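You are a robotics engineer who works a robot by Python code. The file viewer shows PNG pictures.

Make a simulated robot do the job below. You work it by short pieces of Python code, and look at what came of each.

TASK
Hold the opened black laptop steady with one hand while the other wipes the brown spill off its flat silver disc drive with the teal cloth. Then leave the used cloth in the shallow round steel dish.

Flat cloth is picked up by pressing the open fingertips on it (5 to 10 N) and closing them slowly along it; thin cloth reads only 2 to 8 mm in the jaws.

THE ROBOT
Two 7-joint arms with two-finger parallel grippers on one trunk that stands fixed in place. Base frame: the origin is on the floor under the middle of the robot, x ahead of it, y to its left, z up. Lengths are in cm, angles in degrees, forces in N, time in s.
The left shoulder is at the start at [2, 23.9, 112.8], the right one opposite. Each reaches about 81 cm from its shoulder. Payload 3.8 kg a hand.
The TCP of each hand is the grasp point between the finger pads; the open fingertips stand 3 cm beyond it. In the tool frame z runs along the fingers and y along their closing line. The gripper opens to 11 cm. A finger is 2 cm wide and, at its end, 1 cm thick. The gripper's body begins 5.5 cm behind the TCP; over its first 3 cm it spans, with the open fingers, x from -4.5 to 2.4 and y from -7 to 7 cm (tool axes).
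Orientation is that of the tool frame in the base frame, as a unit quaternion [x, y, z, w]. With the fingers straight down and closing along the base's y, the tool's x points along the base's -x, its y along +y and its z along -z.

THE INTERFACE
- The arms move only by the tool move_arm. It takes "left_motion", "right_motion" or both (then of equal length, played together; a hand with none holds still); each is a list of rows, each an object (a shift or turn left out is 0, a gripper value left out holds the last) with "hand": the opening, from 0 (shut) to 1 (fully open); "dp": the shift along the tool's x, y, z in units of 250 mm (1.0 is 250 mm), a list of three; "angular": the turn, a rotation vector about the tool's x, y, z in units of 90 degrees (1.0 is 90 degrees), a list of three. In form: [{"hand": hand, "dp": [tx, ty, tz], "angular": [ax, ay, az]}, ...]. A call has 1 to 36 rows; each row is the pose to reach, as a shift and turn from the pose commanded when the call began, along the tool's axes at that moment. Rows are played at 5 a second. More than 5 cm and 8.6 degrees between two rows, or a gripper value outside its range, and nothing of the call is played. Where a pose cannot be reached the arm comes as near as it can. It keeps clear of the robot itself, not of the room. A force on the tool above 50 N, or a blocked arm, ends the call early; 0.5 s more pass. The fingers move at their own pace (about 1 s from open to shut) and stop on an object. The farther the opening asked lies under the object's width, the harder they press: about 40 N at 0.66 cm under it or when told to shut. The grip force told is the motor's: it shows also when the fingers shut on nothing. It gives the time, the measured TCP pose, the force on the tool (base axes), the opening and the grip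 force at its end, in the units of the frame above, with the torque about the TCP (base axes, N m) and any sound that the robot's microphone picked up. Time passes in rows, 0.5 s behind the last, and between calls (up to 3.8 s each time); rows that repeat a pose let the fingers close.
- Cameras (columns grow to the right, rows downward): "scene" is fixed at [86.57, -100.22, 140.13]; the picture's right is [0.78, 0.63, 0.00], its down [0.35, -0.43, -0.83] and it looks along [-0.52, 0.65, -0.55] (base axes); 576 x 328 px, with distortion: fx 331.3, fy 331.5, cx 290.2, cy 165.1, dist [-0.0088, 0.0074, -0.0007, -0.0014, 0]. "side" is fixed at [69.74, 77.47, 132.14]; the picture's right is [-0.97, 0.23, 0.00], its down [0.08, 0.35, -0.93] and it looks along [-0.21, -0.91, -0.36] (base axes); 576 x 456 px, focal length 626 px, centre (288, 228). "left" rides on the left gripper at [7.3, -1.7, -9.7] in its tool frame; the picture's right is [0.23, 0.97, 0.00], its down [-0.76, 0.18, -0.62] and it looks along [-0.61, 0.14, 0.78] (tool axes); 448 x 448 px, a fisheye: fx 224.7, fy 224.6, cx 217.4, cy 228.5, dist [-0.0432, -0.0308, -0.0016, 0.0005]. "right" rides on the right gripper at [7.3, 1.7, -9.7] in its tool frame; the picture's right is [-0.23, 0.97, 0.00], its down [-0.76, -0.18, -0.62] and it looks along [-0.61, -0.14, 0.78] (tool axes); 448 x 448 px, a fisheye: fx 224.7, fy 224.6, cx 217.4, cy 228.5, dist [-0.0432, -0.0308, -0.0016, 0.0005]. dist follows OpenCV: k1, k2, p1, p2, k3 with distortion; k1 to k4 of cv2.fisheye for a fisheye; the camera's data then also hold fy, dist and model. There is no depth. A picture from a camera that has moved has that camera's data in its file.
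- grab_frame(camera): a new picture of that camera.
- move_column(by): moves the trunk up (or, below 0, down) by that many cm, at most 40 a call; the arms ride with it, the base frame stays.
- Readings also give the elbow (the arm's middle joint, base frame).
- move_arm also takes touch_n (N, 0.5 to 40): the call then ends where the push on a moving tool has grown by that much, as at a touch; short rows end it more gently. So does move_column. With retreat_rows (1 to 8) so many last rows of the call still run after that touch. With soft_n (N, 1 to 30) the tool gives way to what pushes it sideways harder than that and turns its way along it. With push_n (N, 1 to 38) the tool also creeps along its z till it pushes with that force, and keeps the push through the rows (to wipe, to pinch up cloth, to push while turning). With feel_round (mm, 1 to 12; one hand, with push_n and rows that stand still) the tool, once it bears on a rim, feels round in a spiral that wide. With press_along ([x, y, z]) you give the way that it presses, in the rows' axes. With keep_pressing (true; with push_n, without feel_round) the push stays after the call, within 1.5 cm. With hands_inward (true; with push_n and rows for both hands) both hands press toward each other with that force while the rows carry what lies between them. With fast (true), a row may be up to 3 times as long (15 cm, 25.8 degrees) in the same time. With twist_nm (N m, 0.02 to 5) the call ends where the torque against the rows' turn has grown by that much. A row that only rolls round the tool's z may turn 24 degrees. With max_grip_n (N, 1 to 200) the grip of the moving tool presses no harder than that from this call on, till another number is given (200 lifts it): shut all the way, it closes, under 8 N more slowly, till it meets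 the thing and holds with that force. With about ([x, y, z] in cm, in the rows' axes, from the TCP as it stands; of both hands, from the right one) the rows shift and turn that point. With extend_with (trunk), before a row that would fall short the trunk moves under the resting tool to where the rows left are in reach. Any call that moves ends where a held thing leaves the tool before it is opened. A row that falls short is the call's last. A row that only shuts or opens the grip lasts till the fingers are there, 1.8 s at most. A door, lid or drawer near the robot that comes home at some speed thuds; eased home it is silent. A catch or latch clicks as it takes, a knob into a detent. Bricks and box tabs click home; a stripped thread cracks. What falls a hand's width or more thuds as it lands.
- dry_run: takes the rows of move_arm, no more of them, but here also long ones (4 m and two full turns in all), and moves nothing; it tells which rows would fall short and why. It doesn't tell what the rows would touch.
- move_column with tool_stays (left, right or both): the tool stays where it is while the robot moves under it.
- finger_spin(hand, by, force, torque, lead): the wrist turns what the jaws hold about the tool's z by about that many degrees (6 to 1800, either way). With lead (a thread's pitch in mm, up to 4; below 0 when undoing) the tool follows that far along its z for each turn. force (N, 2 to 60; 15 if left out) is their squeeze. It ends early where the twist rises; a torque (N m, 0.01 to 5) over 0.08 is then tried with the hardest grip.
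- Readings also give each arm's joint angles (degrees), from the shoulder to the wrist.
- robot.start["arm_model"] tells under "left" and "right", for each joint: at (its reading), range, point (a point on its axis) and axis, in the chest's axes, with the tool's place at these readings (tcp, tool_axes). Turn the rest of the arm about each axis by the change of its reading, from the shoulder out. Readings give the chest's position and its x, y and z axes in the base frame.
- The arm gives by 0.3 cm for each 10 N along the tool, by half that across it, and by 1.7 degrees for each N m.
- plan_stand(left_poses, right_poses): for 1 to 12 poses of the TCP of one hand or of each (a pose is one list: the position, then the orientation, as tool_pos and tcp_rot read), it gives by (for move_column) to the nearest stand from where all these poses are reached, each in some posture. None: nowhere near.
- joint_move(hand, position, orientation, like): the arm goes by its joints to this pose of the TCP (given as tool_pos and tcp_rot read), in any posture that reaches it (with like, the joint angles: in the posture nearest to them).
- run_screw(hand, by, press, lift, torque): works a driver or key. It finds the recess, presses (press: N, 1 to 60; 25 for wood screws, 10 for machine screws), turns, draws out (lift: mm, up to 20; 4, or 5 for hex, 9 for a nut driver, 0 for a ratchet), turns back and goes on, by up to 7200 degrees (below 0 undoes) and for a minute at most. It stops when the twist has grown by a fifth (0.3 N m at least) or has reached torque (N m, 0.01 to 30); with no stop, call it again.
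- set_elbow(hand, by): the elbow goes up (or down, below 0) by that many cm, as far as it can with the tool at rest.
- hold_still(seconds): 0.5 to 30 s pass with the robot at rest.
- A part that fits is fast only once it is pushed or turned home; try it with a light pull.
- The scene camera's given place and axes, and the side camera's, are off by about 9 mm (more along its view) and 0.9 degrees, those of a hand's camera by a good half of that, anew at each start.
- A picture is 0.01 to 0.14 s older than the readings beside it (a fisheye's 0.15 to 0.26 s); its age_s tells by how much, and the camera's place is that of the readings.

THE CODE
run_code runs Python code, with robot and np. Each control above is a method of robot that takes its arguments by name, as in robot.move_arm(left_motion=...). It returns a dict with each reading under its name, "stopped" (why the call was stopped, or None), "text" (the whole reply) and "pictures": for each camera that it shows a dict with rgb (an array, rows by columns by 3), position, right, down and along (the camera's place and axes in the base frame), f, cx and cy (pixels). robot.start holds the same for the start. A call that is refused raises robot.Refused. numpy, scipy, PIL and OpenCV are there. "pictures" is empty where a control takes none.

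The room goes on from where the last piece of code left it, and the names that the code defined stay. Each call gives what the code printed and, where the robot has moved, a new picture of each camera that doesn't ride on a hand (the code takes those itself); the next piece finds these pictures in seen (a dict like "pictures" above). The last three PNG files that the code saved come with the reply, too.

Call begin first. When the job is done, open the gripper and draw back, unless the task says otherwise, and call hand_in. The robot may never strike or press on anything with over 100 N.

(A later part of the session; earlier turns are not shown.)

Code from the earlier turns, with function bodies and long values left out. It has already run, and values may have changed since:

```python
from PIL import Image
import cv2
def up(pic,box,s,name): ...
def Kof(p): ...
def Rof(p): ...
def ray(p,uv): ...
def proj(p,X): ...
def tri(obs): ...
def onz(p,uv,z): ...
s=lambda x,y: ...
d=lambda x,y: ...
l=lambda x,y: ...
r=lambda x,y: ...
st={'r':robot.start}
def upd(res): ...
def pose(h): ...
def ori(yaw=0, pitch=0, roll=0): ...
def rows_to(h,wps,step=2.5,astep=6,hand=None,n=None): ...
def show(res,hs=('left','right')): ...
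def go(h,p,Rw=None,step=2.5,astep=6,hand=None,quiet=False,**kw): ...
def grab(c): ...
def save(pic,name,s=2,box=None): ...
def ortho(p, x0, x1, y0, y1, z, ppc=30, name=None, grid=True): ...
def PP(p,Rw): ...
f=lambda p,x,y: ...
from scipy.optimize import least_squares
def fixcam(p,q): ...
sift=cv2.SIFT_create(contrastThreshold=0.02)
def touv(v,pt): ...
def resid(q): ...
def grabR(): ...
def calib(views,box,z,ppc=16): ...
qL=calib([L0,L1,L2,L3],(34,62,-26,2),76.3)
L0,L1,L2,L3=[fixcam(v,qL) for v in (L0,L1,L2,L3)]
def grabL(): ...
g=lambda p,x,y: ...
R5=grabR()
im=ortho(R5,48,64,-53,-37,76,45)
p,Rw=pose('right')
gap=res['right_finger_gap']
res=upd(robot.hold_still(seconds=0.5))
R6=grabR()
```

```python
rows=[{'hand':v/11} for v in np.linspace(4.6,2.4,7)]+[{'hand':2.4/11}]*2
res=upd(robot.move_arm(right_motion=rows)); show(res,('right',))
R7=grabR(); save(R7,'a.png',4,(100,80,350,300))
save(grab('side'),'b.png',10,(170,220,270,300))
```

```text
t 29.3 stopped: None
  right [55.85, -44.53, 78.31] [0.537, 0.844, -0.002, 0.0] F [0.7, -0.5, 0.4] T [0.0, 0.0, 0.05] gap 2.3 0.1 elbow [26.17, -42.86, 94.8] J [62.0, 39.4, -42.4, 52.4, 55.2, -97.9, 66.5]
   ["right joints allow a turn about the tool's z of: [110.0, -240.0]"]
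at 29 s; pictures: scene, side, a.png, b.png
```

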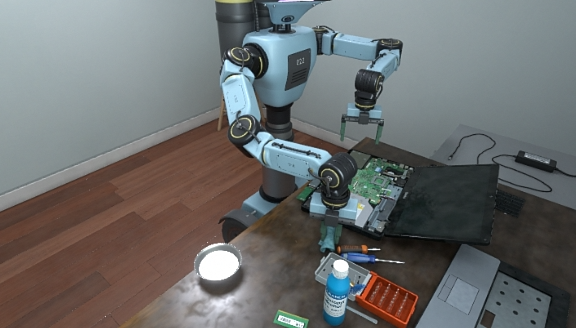

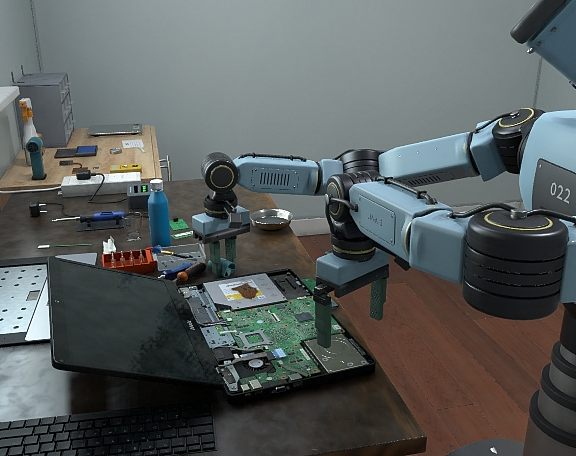

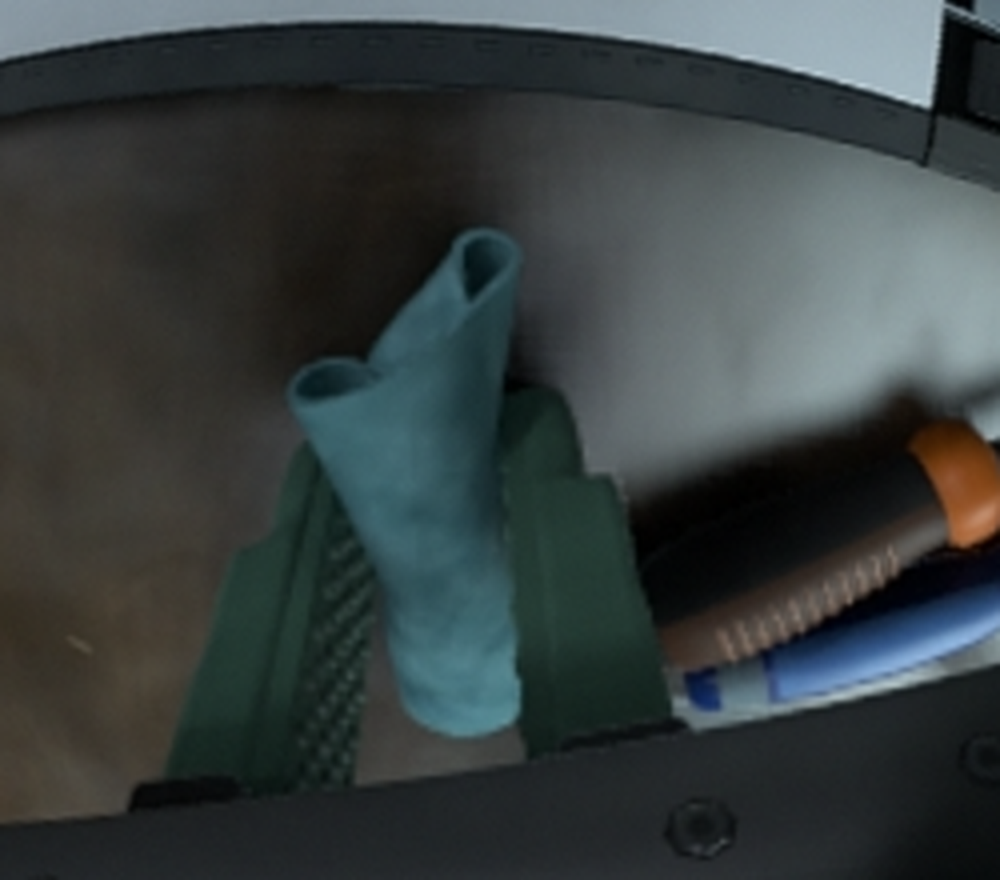

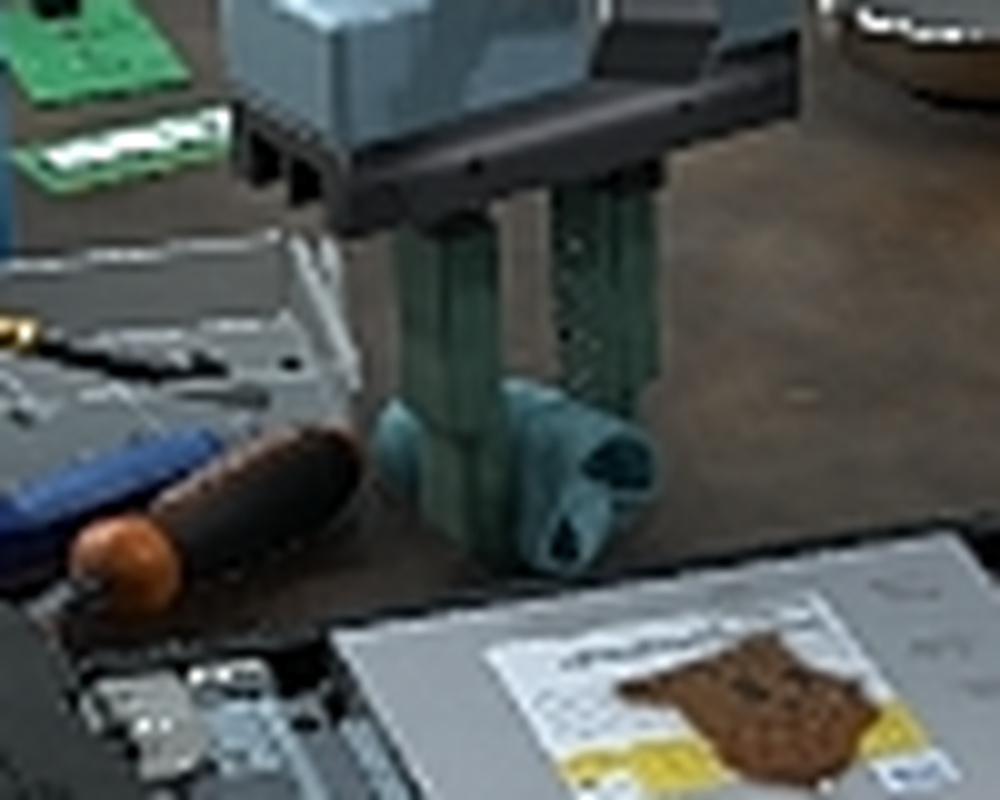

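```python
rows=[{'hand':v/11} for v in np.linspace(2.0,0,8)]+[{'hand':0}]*3
res=upd(robot.move_arm(right_motion=rows)); show(res,('right',))
go('right',[55.2,-44.3,85],ori(-65),step=0.8)
res=upd(robot.hold_still(seconds=1)); show(res,('right',))
R8=grabR(); save(R8,'a.png',4,(100,80,350,300))
save(grab('side'),'b.png',10,(170,200,270,290))
save(grab('scene'),'c.png',10,(285,180,375,265))
```

```text
t 32.7 stopped: None
  right [55.88, -44.51, 78.33] [0.538, 0.843, -0.002, 0.0] F [-0.3, 0.2, 0.5] T [0.01, 0.02, -0.01] gap 0.65 29.8 elbow [26.31, -42.72, 94.75] J [62.0, 39.3, -42.4, 52.3, 55.2, -97.9, 66.5]
   ["right joints allow a turn about the tool's z of: [110.0, -240.0]"]
t 35.0 stopped: None
  right [55.2, -44.23, 84.77] [0.537, 0.844, -0.002, 0.0] F [0.3, -0.1, -0.1] T [0.06, -0.01, -0.01] gap 0.65 29.4 elbow [26.16, -43.96, 96.8] J [65.7, 41.7, -40.4, 59.1, 56.4, -106.6, 69.4]
   ["right joints allow a turn about the tool's z of: [110.0, -240.0]"]
t 36.0 stopped: None
  right [55.2, -44.22, 84.78] [0.538, 0.843, -0.002, 0.0] F [-0.1, 0.1, -0.7] T [0.0, -0.03, -0.07] gap 0.65 30.3 elbow [26.16, -43.96, 96.8] J [65.7, 41.7, -40.5, 59.1, 56.4, -106.7, 69.4]
at 36 s; pictures: scene, side, a.png, b.png, c.png
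```

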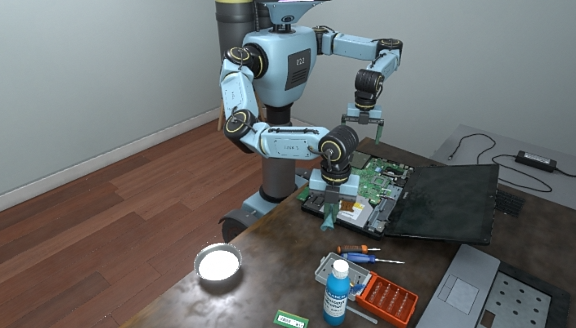

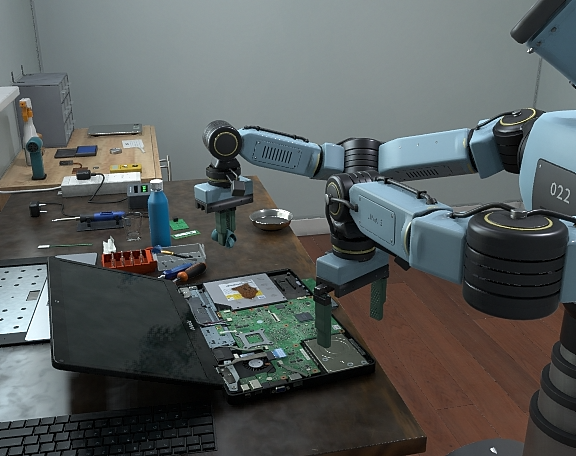

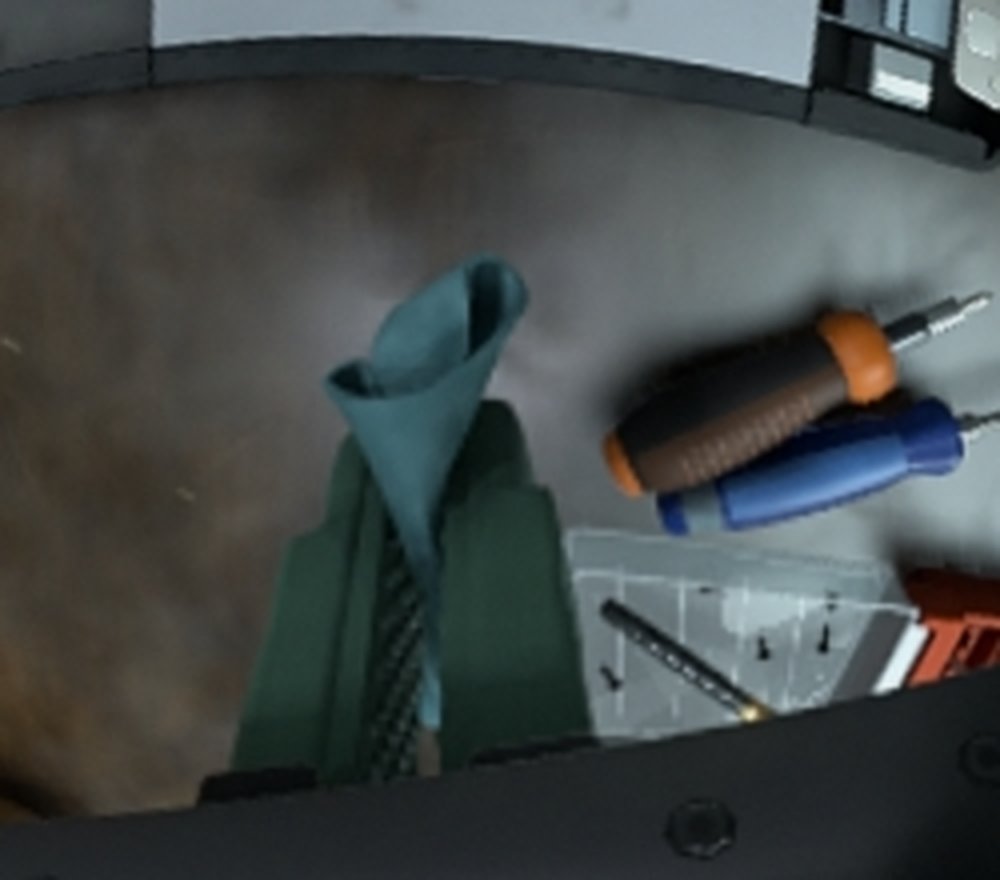

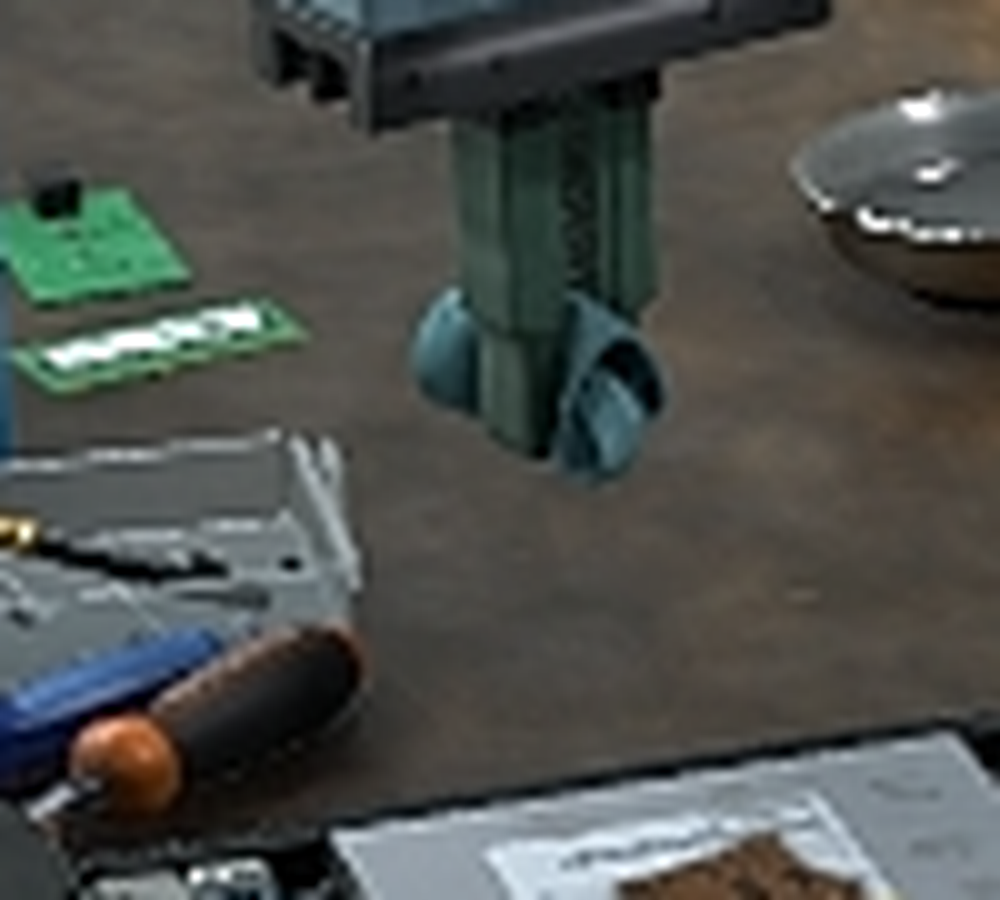

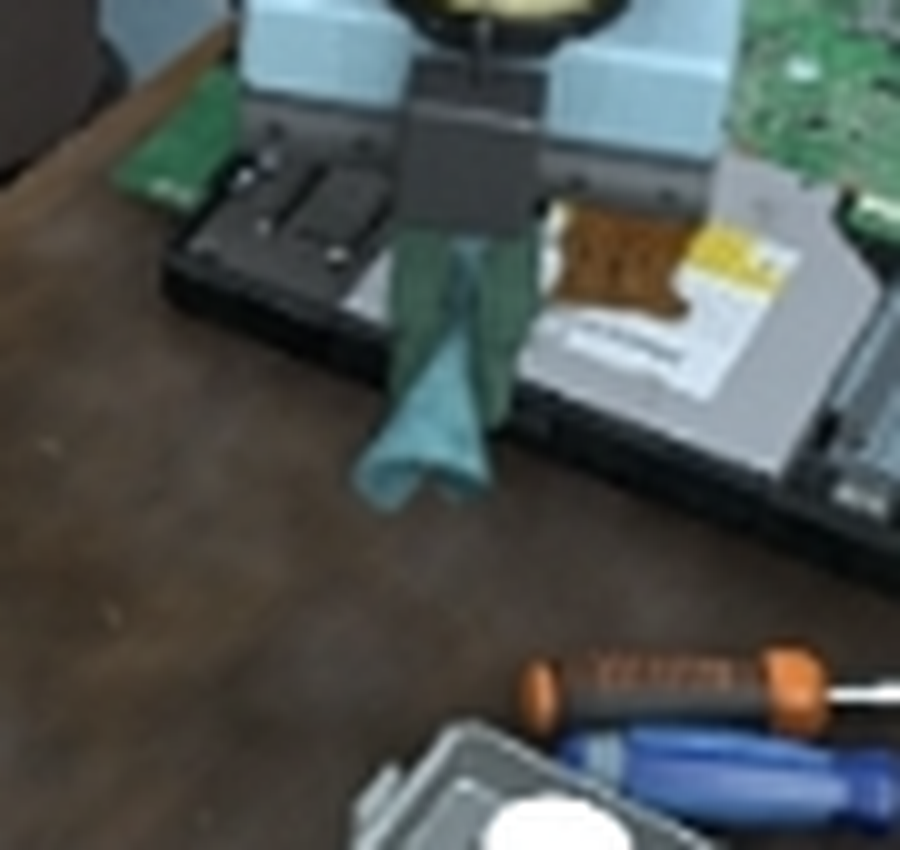

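```python
go('right',[53,-40,88],ori(10))
res=upd(robot.hold_still(seconds=1)); show(res,('right',))
def around(cam,X,half,s,name):
    pic=grab(cam); u,v=proj(pic,X)[0]; u=int(u);v=int(v)
    save(pic,name,s,(u-half,v-half,u+half,v+half)); return pic
p,Rw=pose('right')
D9=around('side',p+[0,0,-2],35,14,'a.png'); S9=around('scene',p+[0,0,-2],35,14,'b.png')
R9=grabR(); save(R9,'c.png',2)
```

```text
t 39.0 stopped: None
  right [52.66, -40.08, 88.21] [-0.092, 0.996, 0.001, 0.002] F [0.4, -0.3, -0.4] T [0.0, -0.01, -0.1] gap 0.66 28.4 elbow [24.51, -46.03, 99.03] J [69.3, 47.5, -50.1, 73.3, 68.9, -108.1, 7.0]
   ["right joints allow a turn about the tool's z of: [160.0, -180.0]"]
t 40.0 stopped: None
  right [52.74, -39.99, 88.08] [-0.09, 0.996, 0.002, 0.001] F [-0.2, -0.2, 0.5] T [0.04, -0.04, -0.1] gap 0.66 28.9 elbow [24.51, -46.03, 99.03] J [69.3, 47.4, -50.0, 73.2, 68.9, -108.2, 7.2]
at 40 s; pictures: scene, side, a.png, b.png, c.png
```

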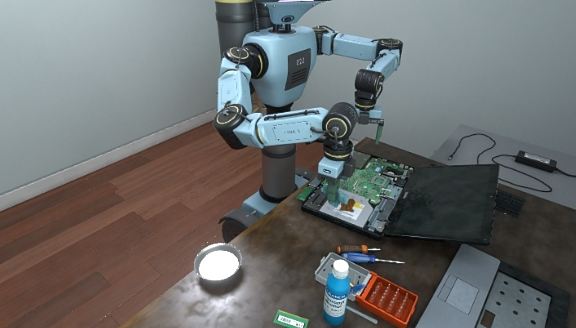

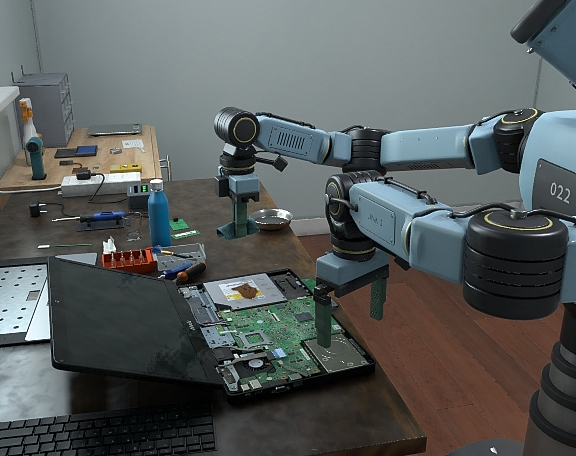

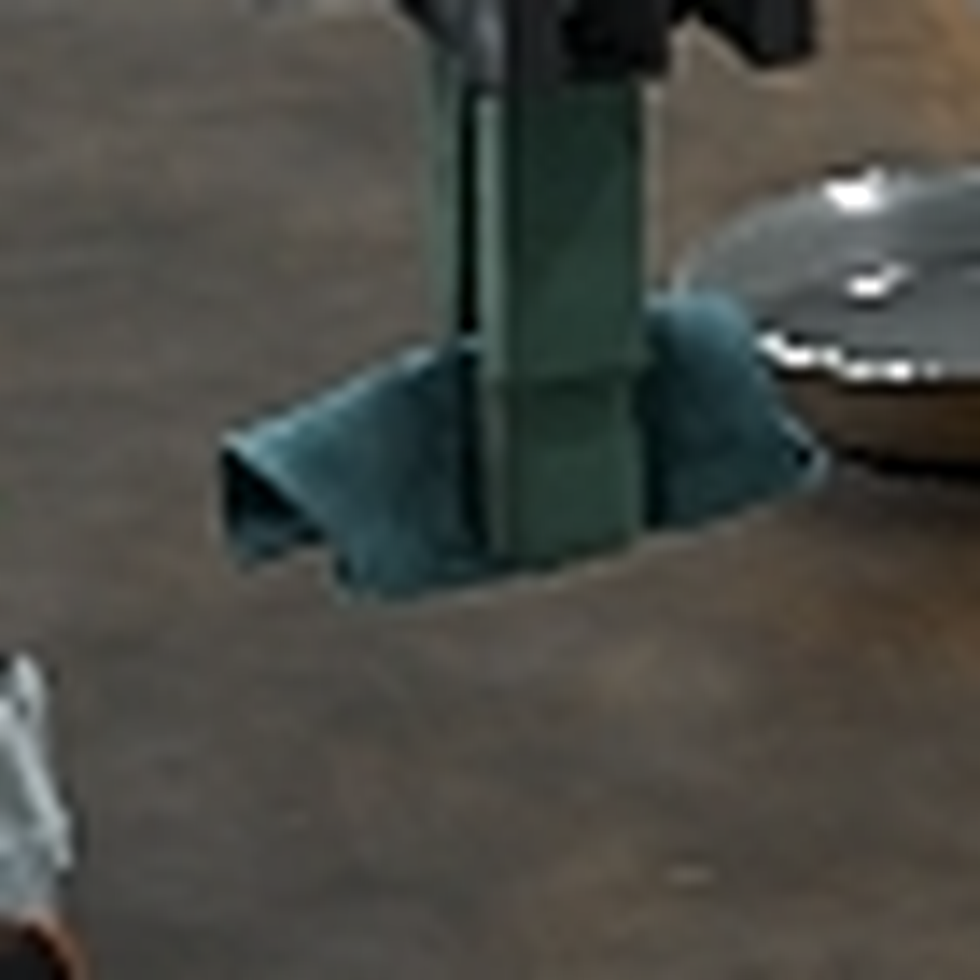

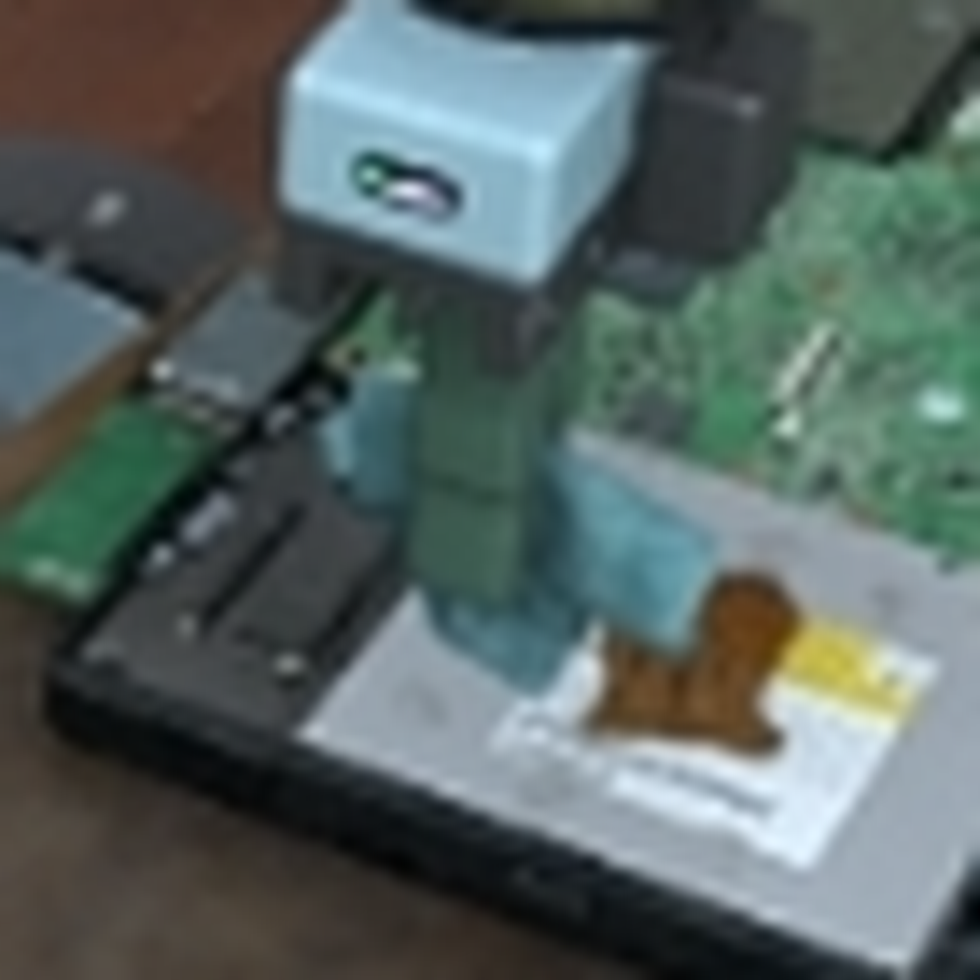

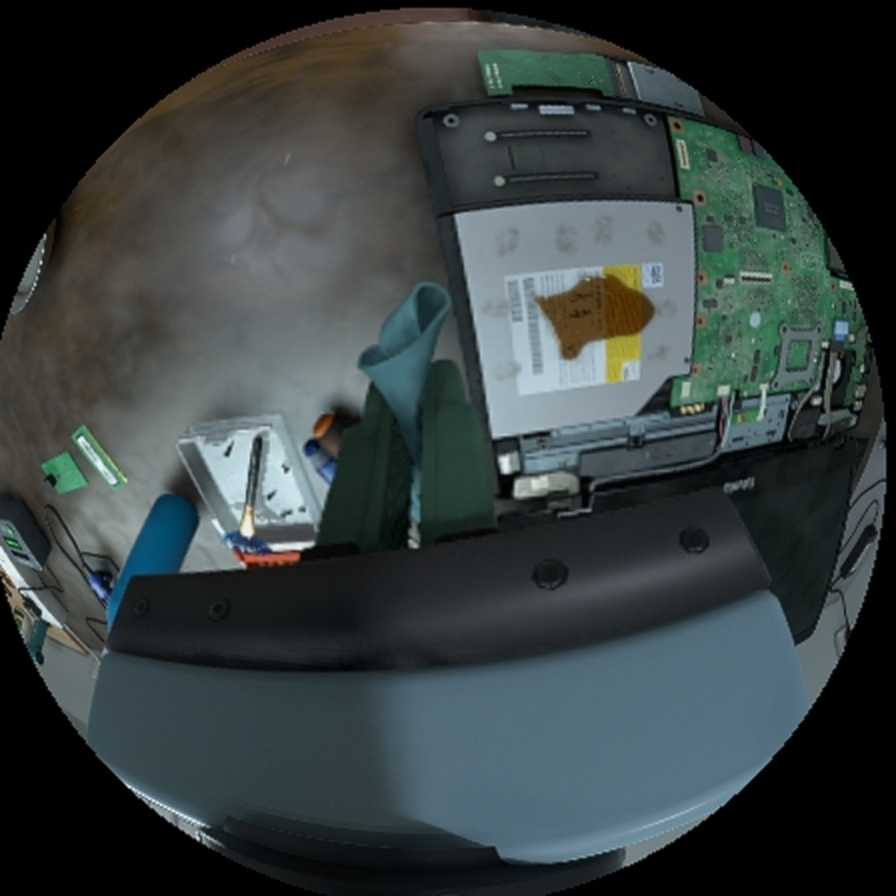

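```python
p,Rw=pose('left')
Lraw=grab('left')
tips=[([1,-5.5,3],(292,336)),([1,-6.5,3],(266,333)),([1,5.5,3],(637,409)),([-1,5.5,3],(614,455))]
zc=Rof(Lraw)@Rw.apply([0,0,1])
def e(dz):
    q=qL.copy(); q[3:]+=zc*dz[0]; c=fixcam(Lraw,q)
    return np.concatenate([(proj(c,p+Rw.apply(t))[0]+.5)*2-u for t,u in tips])
so=least_squares(e,[0.]); print(so.x,e(so.x).round())
qL[3:]+=zc*so.x[0]
for v in (L0,L1,L2,L3): v['position']=v['position']+np.array([0,0,-so.x[0]])
print('hdd screw',tri([g(L1,537,287),g(L2,492,229),g(L3,486,318)]))
print('rim corner',tri([g(L1,568,220),g(L2,533,141),g(L3,421,249)]))
go('left',[44,-2.0,83],ori(7),hand=0)
res=upd(robot.hold_still(seconds=1)); show(res,('left',))
L4=grabL(); save(L4,'a.png',2)
def foot(im,h,x1,y1,ppc):
    p,Rw=pose(h); gap=st['r'][h+'_finger_gap']
    for sgn in(1,-1):
        q=np.array([p+Rw.apply([x,sgn*y,3]) for x,y in((1,gap/2),(1,gap/2+1),(-1,gap/2+1),(-1,gap/2))])
        cv2.polylines(im,[np.int32(np.c_[(y1-q[:,1])*ppc,(x1-q[:,0])*ppc])],True,(255,0,255),1)
    return im
gam=lambda im:(255*(im/255.)**0.6).astype(np.uint8)
Image.fromarray(np.hstack([foot(gam(ortho(v,35,53,-9,3,76.5,45)),'left',53,3,45) for v in (L2,L3,L4)])).save('b.png')
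```

```text
[1.1902309] [ 1. -0. -6. -1.  2. -2.  0. -1.]
hdd screw (array([41.51, -2.92, 76.5 ]), [0.03, 0.04, 0.01])
rim corner (array([37.51, -2.47, 76.83]), [0.12, 0.1, 0.09])
t 42.8 stopped: None
  left [43.86, -2.08, 82.97] [-0.06, 0.998, 0.0, 0.001] F [1.0, -0.3, 0.2] T [0.05, -0.04, -0.01] gap 0.0 30.9 elbow [34.33, 26.2, 104.11] J [88.8, 9.2, -94.1, 85.8, 89.0, -85.7, 83.6]
   ["left joints allow a turn about the tool's z of: [250.0, -90.0]"]
t 43.8 stopped: None
  left [43.9, -2.1, 82.95] [-0.059, 0.998, 0.001, 0.0] F [0.2, -0.5, -0.6] T [0.0, 0.0, -0.01] gap 0.0 31.3 elbow [34.33, 26.2, 104.11] J [88.8, 9.2, -94.1, 85.7, 89.0, -85.7, 83.4]
at 44 s; pictures: scene, side, a.png, b.png
```

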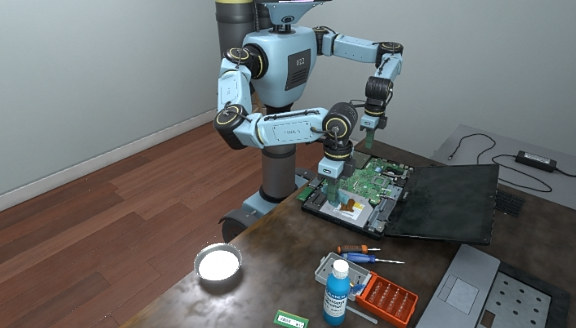

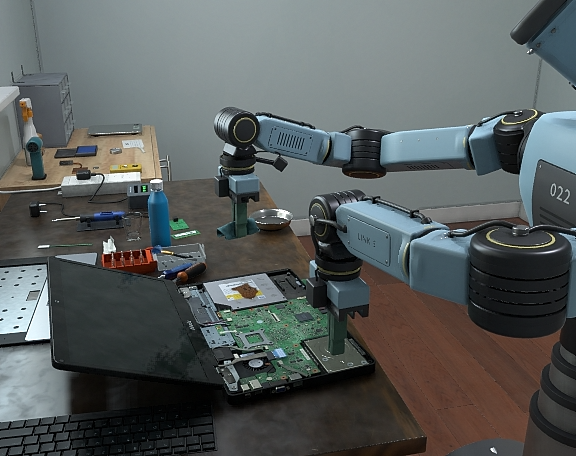

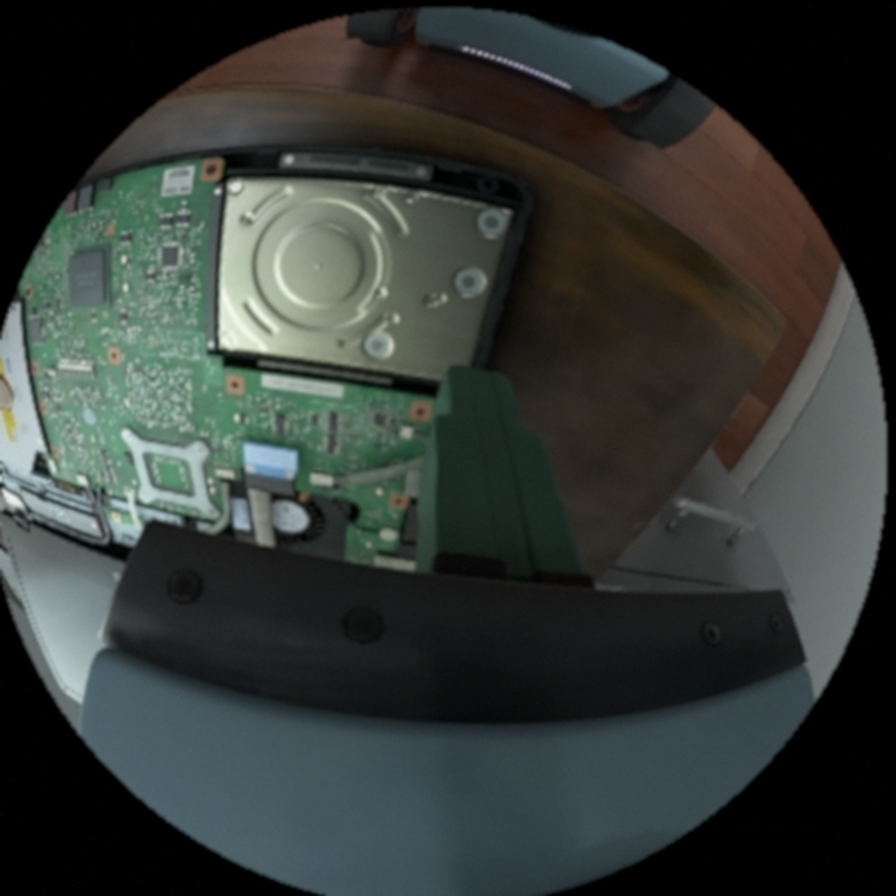

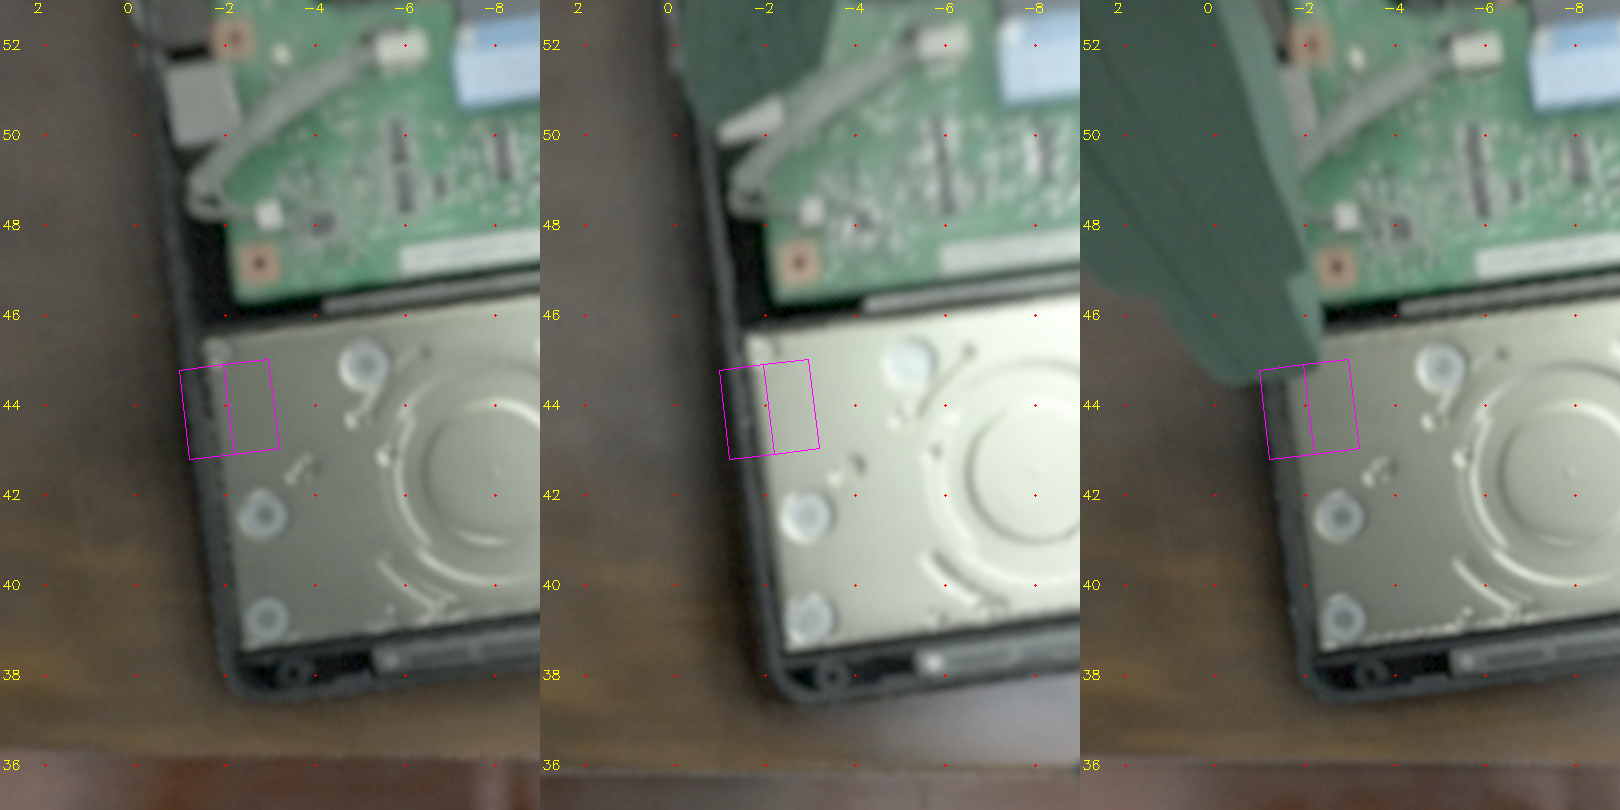

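```python
go('left',[43.8,-1.85,80.8],ori(7),step=0.8)
res=go('left',[43.8,-1.85,78.6],ori(7),step=0.2,touch_n=3)
if res['stopped']:
    res=upd(robot.move_arm(left_motion=[{'dp':[0,0,0]}]*10,push_n=12,keep_pressing=True)); show(res)
res=upd(robot.hold_still(seconds=1)); show(res)
save(grabL(),'a.png',2)
save(grab('side'),'b.png',5,(200,260,400,420))
```

```text
t 44.8 stopped: None
  left [43.98, -1.8, 80.77] [-0.059, 0.998, 0.001, -0.001] F [-0.5, 0.2, -0.3] T [0.01, 0.0, 0.02] gap 0.0 31.1 elbow [34.22, 26.36, 103.4] J [85.7, 9.5, -95.8, 85.5, 86.2, -83.3, 83.2]
   ["left joints allow a turn about the tool's z of: [250.0, -90.0]"]
t 46.6 stopped: stopped in row 7 (left hand): the force on the tool changed by as much as was asked; the commanded pose now lies on the row's line, as far along as the tool got
  left [43.86, -1.75, 79.91] [-0.061, 0.998, -0.002, 0.003] F [-0.3, 0.1, 0.8] T [0.0, -0.01, -0.02] gap 0.0 30.8 elbow [34.16, 26.19, 102.81] J [84.8, 9.5, -96.1, 85.7, 85.2, -82.5, 83.9]
   ["left joints allow a turn about the tool's z of: [250.0, -90.0]", "stopped in row 7 (left hand): the force on the tool changed by as much as was asked; the commanded pose now lies on the row's line, as far along as the tool got"]
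t 48.7 stopped: None
  left [43.86, -1.78, 79.9] [-0.062, 0.998, 0.0, 0.002] F [-2.4, 4.5, 12.2] T [0.15, 0.16, -0.03] gap 0.0 30.8 elbow [34.09, 26.25, 102.83] J [84.6, 9.3, -96.0, 85.2, 85.1, -82.8, 83.7]
  right [52.65, -40.02, 88.27] [-0.09, 0.996, 0.002, 0.002] F [0.2, -0.4, -0.4] T [0.04, -0.01, -0.09] gap 0.66 28.8 elbow [24.38, -46.07, 99.06] J [68.4, 47.5, -50.2, 73.3, 68.7, -107.2, 7.2]
   ["left joints allow a turn about the tool's z of: [250.0, -90.0]"]
t 49.7 stopped: None
  left [43.86, -1.78, 79.9] [-0.062, 0.998, 0.0, 0.002] F [-3.1, 3.5, 13.0] T [0.18, 0.15, 0.0] gap 0.0 31.2 elbow [34.09, 26.25, 102.83] J [84.6, 9.3, -96.0, 85.2, 85.2, -82.8, 83.7]
  right [52.65, -40.02, 88.26] [-0.09, 0.996, 0.002, 0.002] F [0.2, -0.2, 0.2] T [-0.02, -0.06, -0.14] gap 0.66 28.6 elbow [24.38, -46.07, 99.06] J [68.4, 47.5, -50.2, 73.3, 68.7, -107.2, 7.2]
at 50 s; pictures: scene, side, a.png, b.png
```

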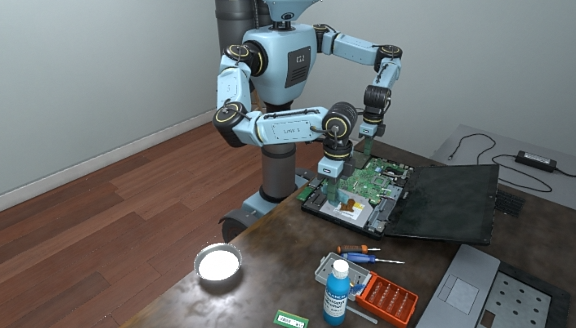

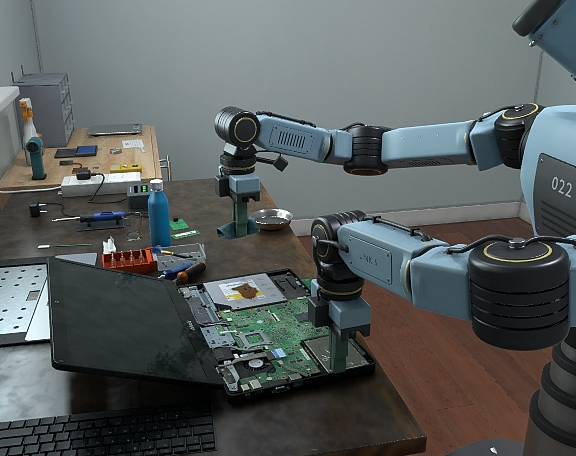

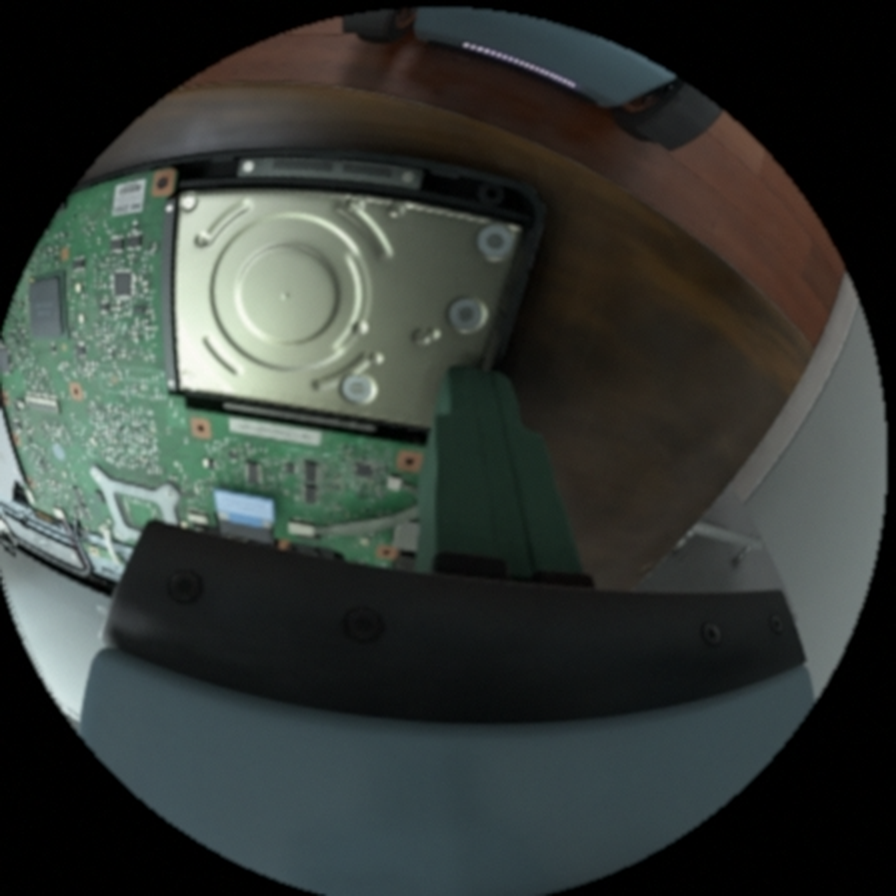

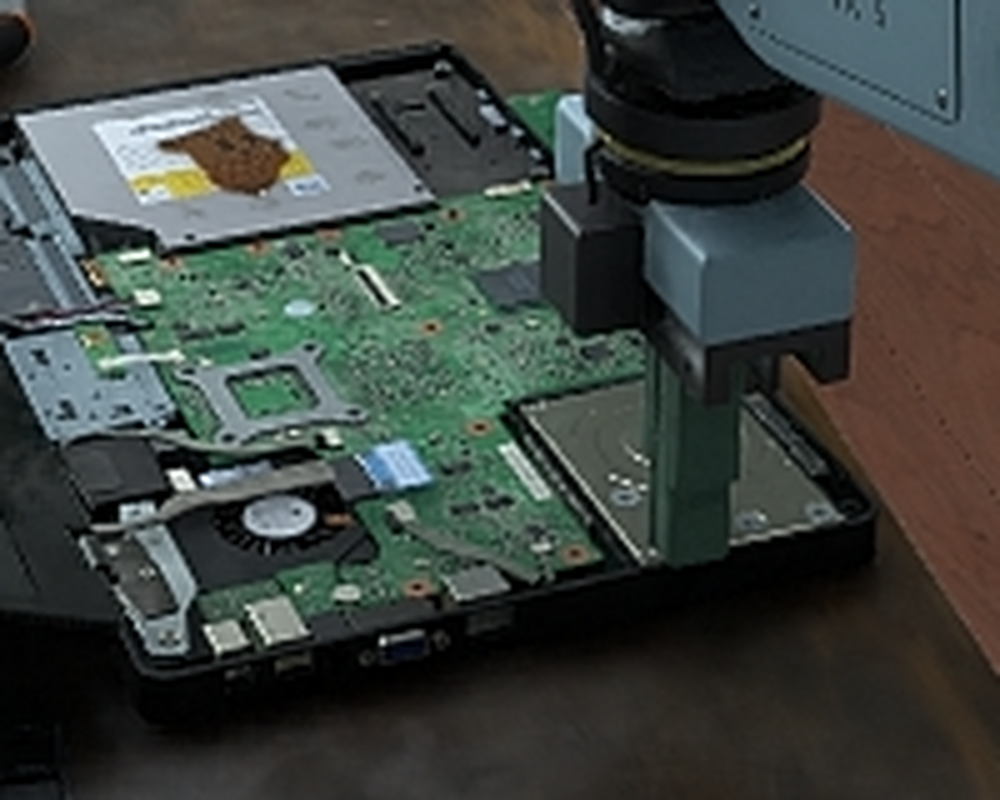

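```python
C0=np.array([53.4,-30.5]); ex=np.array([np.cos(np.radians(7)),np.sin(np.radians(7))]); ey=np.array([-ex[1],ex[0]])
def W(a,b,z): return np.r_[C0+a*ex+b*ey,z]
go('right',W(0,4.4,85),ori(7),step=1.5)
go('right',W(0,4.4,82),ori(7),step=0.8)
res=go('right',W(0,4.4,79.2),ori(7),step=0.2,touch_n=2.5); show(res,('left',))
res=upd(robot.hold_still(seconds=0.6)); show(res)
p,Rw=pose('right')
around('side',p+[0,0,-2],45,10,'a.png'); around('scene',p+[0,0,-2],35,12,'b.png')
save(grabR(),'c.png',2)
```

```text
t 52.9 stopped: None
  right [53.0, -26.23, 84.92] [-0.061, 0.998, -0.001, 0.0] F [-0.1, -0.7, 0.7] T [0.01, 0.04, -0.1] gap 0.66 28.9 elbow [28.03, -40.97, 97.03] J [67.0, 36.1, -55.7, 80.6, 67.6, -105.9, 28.7]
   ["right joints allow a turn about the tool's z of: [140.0, -200.0]"]
t 54.1 stopped: None
  right [53.0, -26.12, 82.05] [-0.061, 0.998, -0.001, 0.0] F [0.5, 0.4, 0.2] T [0.0, 0.01, -0.08] gap 0.66 28.5 elbow [27.44, -41.13, 96.06] J [65.6, 36.4, -58.5, 79.7, 67.5, -101.9, 28.5]
   ["right joints allow a turn about the tool's z of: [150.0, -200.0]"]
t 56.8 stopped: stopped in row 11 (right hand): the force on the tool changed by as much as was asked; the commanded pose now lies on the row's line, as far along as the tool got
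  right [52.67, -26.15, 80.26] [-0.062, 0.998, -0.001, 0.0] F [-0.7, 0.8, 2.4] T [0.01, -0.01, -0.05] gap 0.66 28.6 elbow [27.3, -41.05, 95.19] J [63.7, 36.5, -58.7, 79.9, 66.5, -100.1, 28.4]
   ["right joints allow a turn about the tool's z of: [150.0, -200.0]", "stopped in row 11 (right hand): the force on the tool changed by as much as was asked; the commanded pose now lies on the row's line, as far along as the tool got"]
t 56.8 stopped: stopped in row 11 (right hand): the force on the tool changed by as much as was asked; the commanded pose now lies on the row's line, as far along as the tool got
  left [43.87, -1.78, 79.9] [-0.062, 0.998, 0.0, 0.002] F [-2.1, 3.7, 12.8] T [0.14, 0.14, 0.01] gap 0.0 30.2 elbow [34.26, 26.3, 102.88] J [84.8, 9.3, -95.8, 85.3, 85.2, -83.0, 83.7]
   ["right joints allow a turn about the tool's z of: [150.0, -200.0]", "stopped in row 11 (right hand): the force on the tool changed by as much as was asked; the commanded pose now lies on the row's line, as far along as the tool got"]
t 57.4 stopped: None
  left [43.87, -1.78, 79.9] [-0.062, 0.998, 0.0, 0.002] F [-1.9, 3.0, 12.8] T [0.15, 0.14, 0.02] gap 0.0 31.4 elbow [34.26, 26.3, 102.88] J [84.8, 9.3, -95.8, 85.3, 85.3, -83.0, 83.7]
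  right [52.67, -26.15, 80.25] [-0.061, 0.998, -0.001, 0.0] F [0.7, 1.5, 1.1] T [0.01, 0.01, -0.1] gap 0.66 29.1 elbow [27.3, -41.05, 95.19] J [63.7, 36.6, -58.7, 79.9, 66.5, -100.1, 28.4]
at 57 s; pictures: scene, side, a.png, b.png, c.png
```

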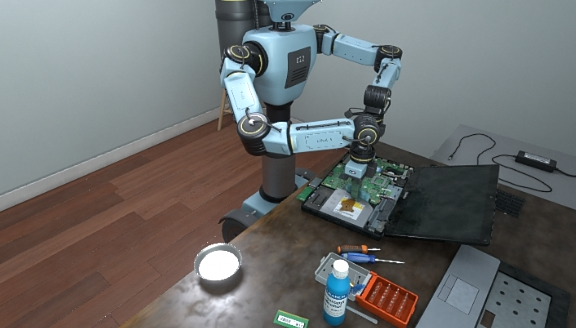

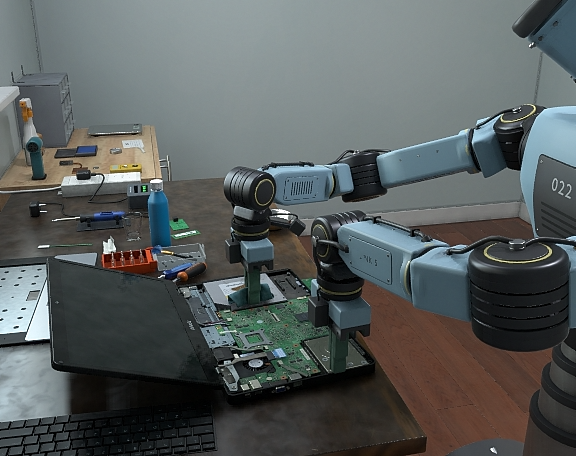

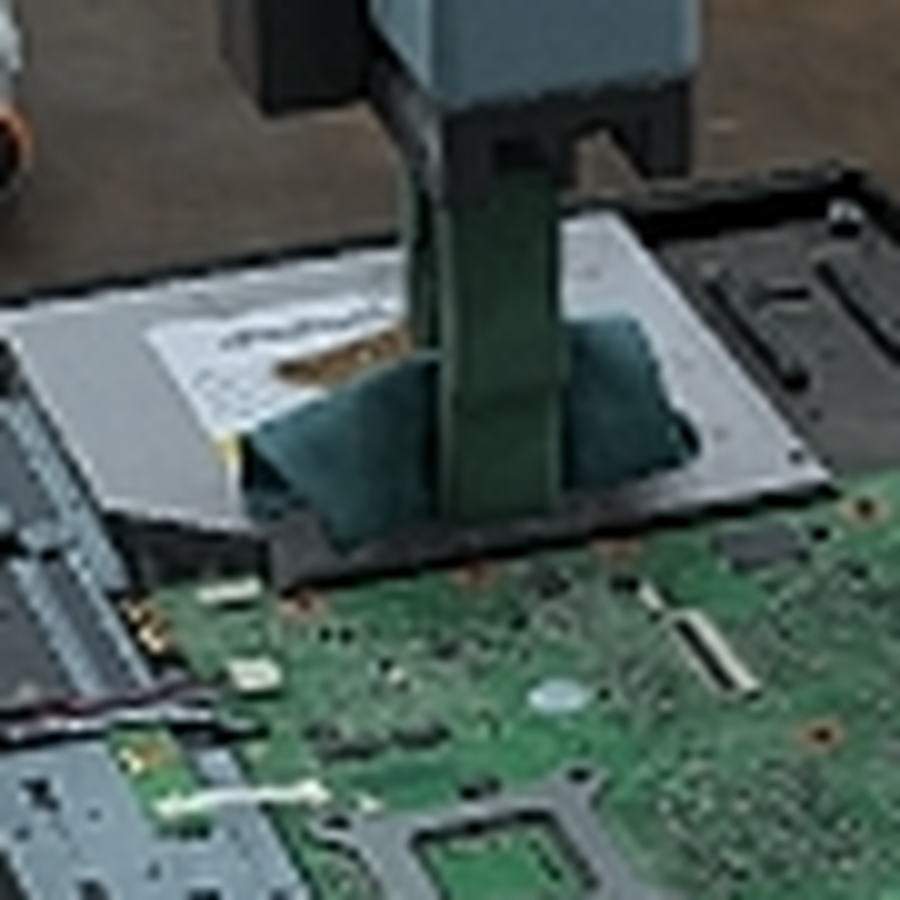

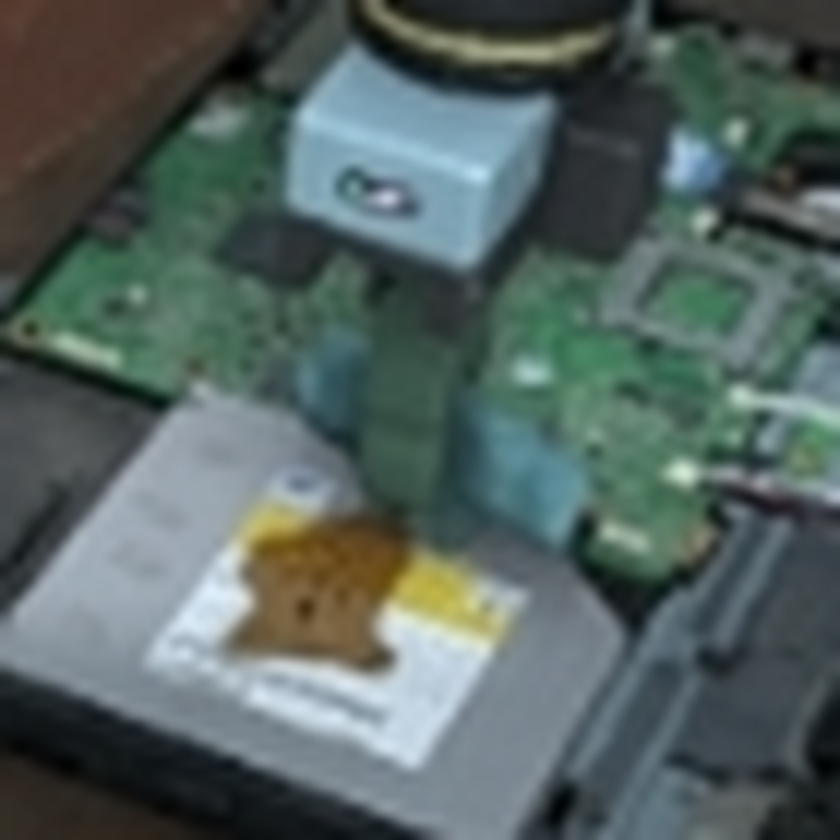

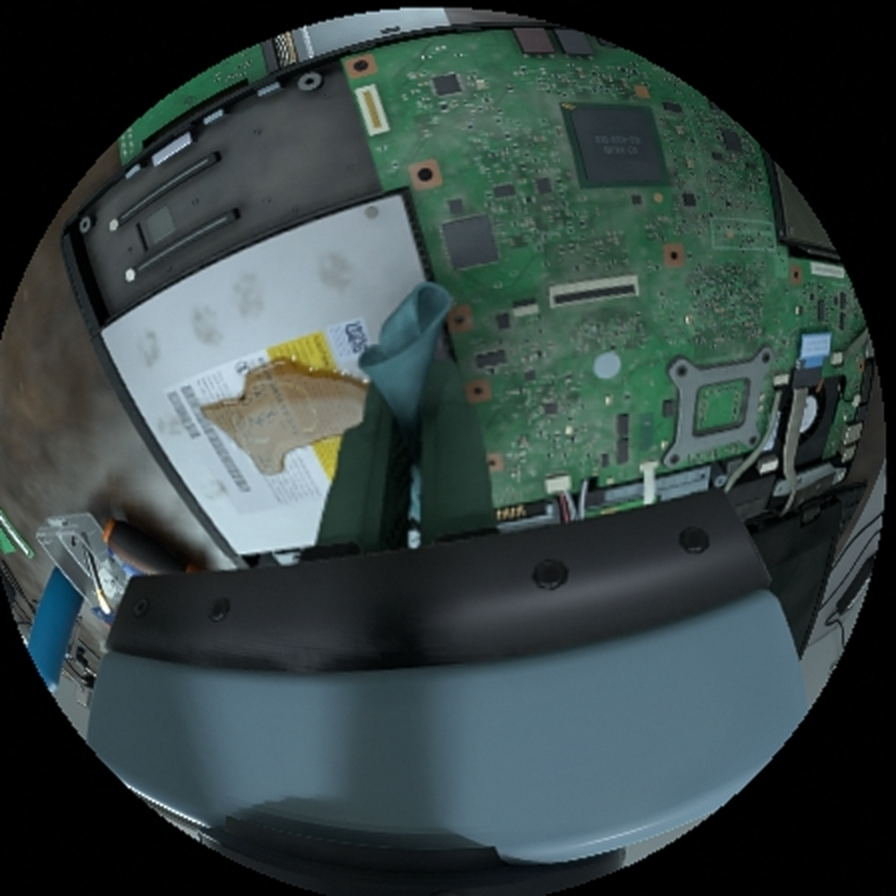

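```python
def wipe(pts,push=5,step=0.5,pre=3,yaw=7):
    p,Rw=pose('right'); z=p[2]
    rows=[{'dp':[0,0,0]}]*pre+rows_to('right',[(W(a,b,z),Rw) for a,b in pts],step=step)
    for r_ in rows: r_['dp']=[r_['dp'][0],r_['dp'][1],0]
    assert len(rows)<=36,len(rows)
    res=upd(robot.move_arm(right_motion=rows,push_n=push)); show(res); return res
res=wipe([(0,-4.8)])
p,Rw=pose('right')
around('side',p+[0,3,-2],45,10,'a.png')
Ra=grabR(); save(Ra,'b.png',2)
```

```text
t 62.2 stopped: None
  left [43.87, -1.78, 79.9] [-0.062, 0.998, -0.001, 0.002] F [-2.5, 3.3, 12.2] T [0.16, 0.13, 0.0] gap 0.0 30.9 elbow [34.26, 26.3, 102.88] J [84.8, 9.3, -95.8, 85.3, 85.2, -82.9, 83.7]
  right [54.06, -35.2, 80.21] [-0.06, 0.998, 0.001, 0.0] F [-1.5, 1.8, 4.9] T [-0.02, 0.04, -0.08] gap 0.66 28.7 elbow [25.65, -43.79, 96.24] J [64.0, 42.4, -56.5, 71.5, 67.3, -97.8, 15.0]
   ["right joints allow a turn about the tool's z of: [170.0, -190.0]"]
at 62 s; pictures: scene, side, a.png, b.png
```

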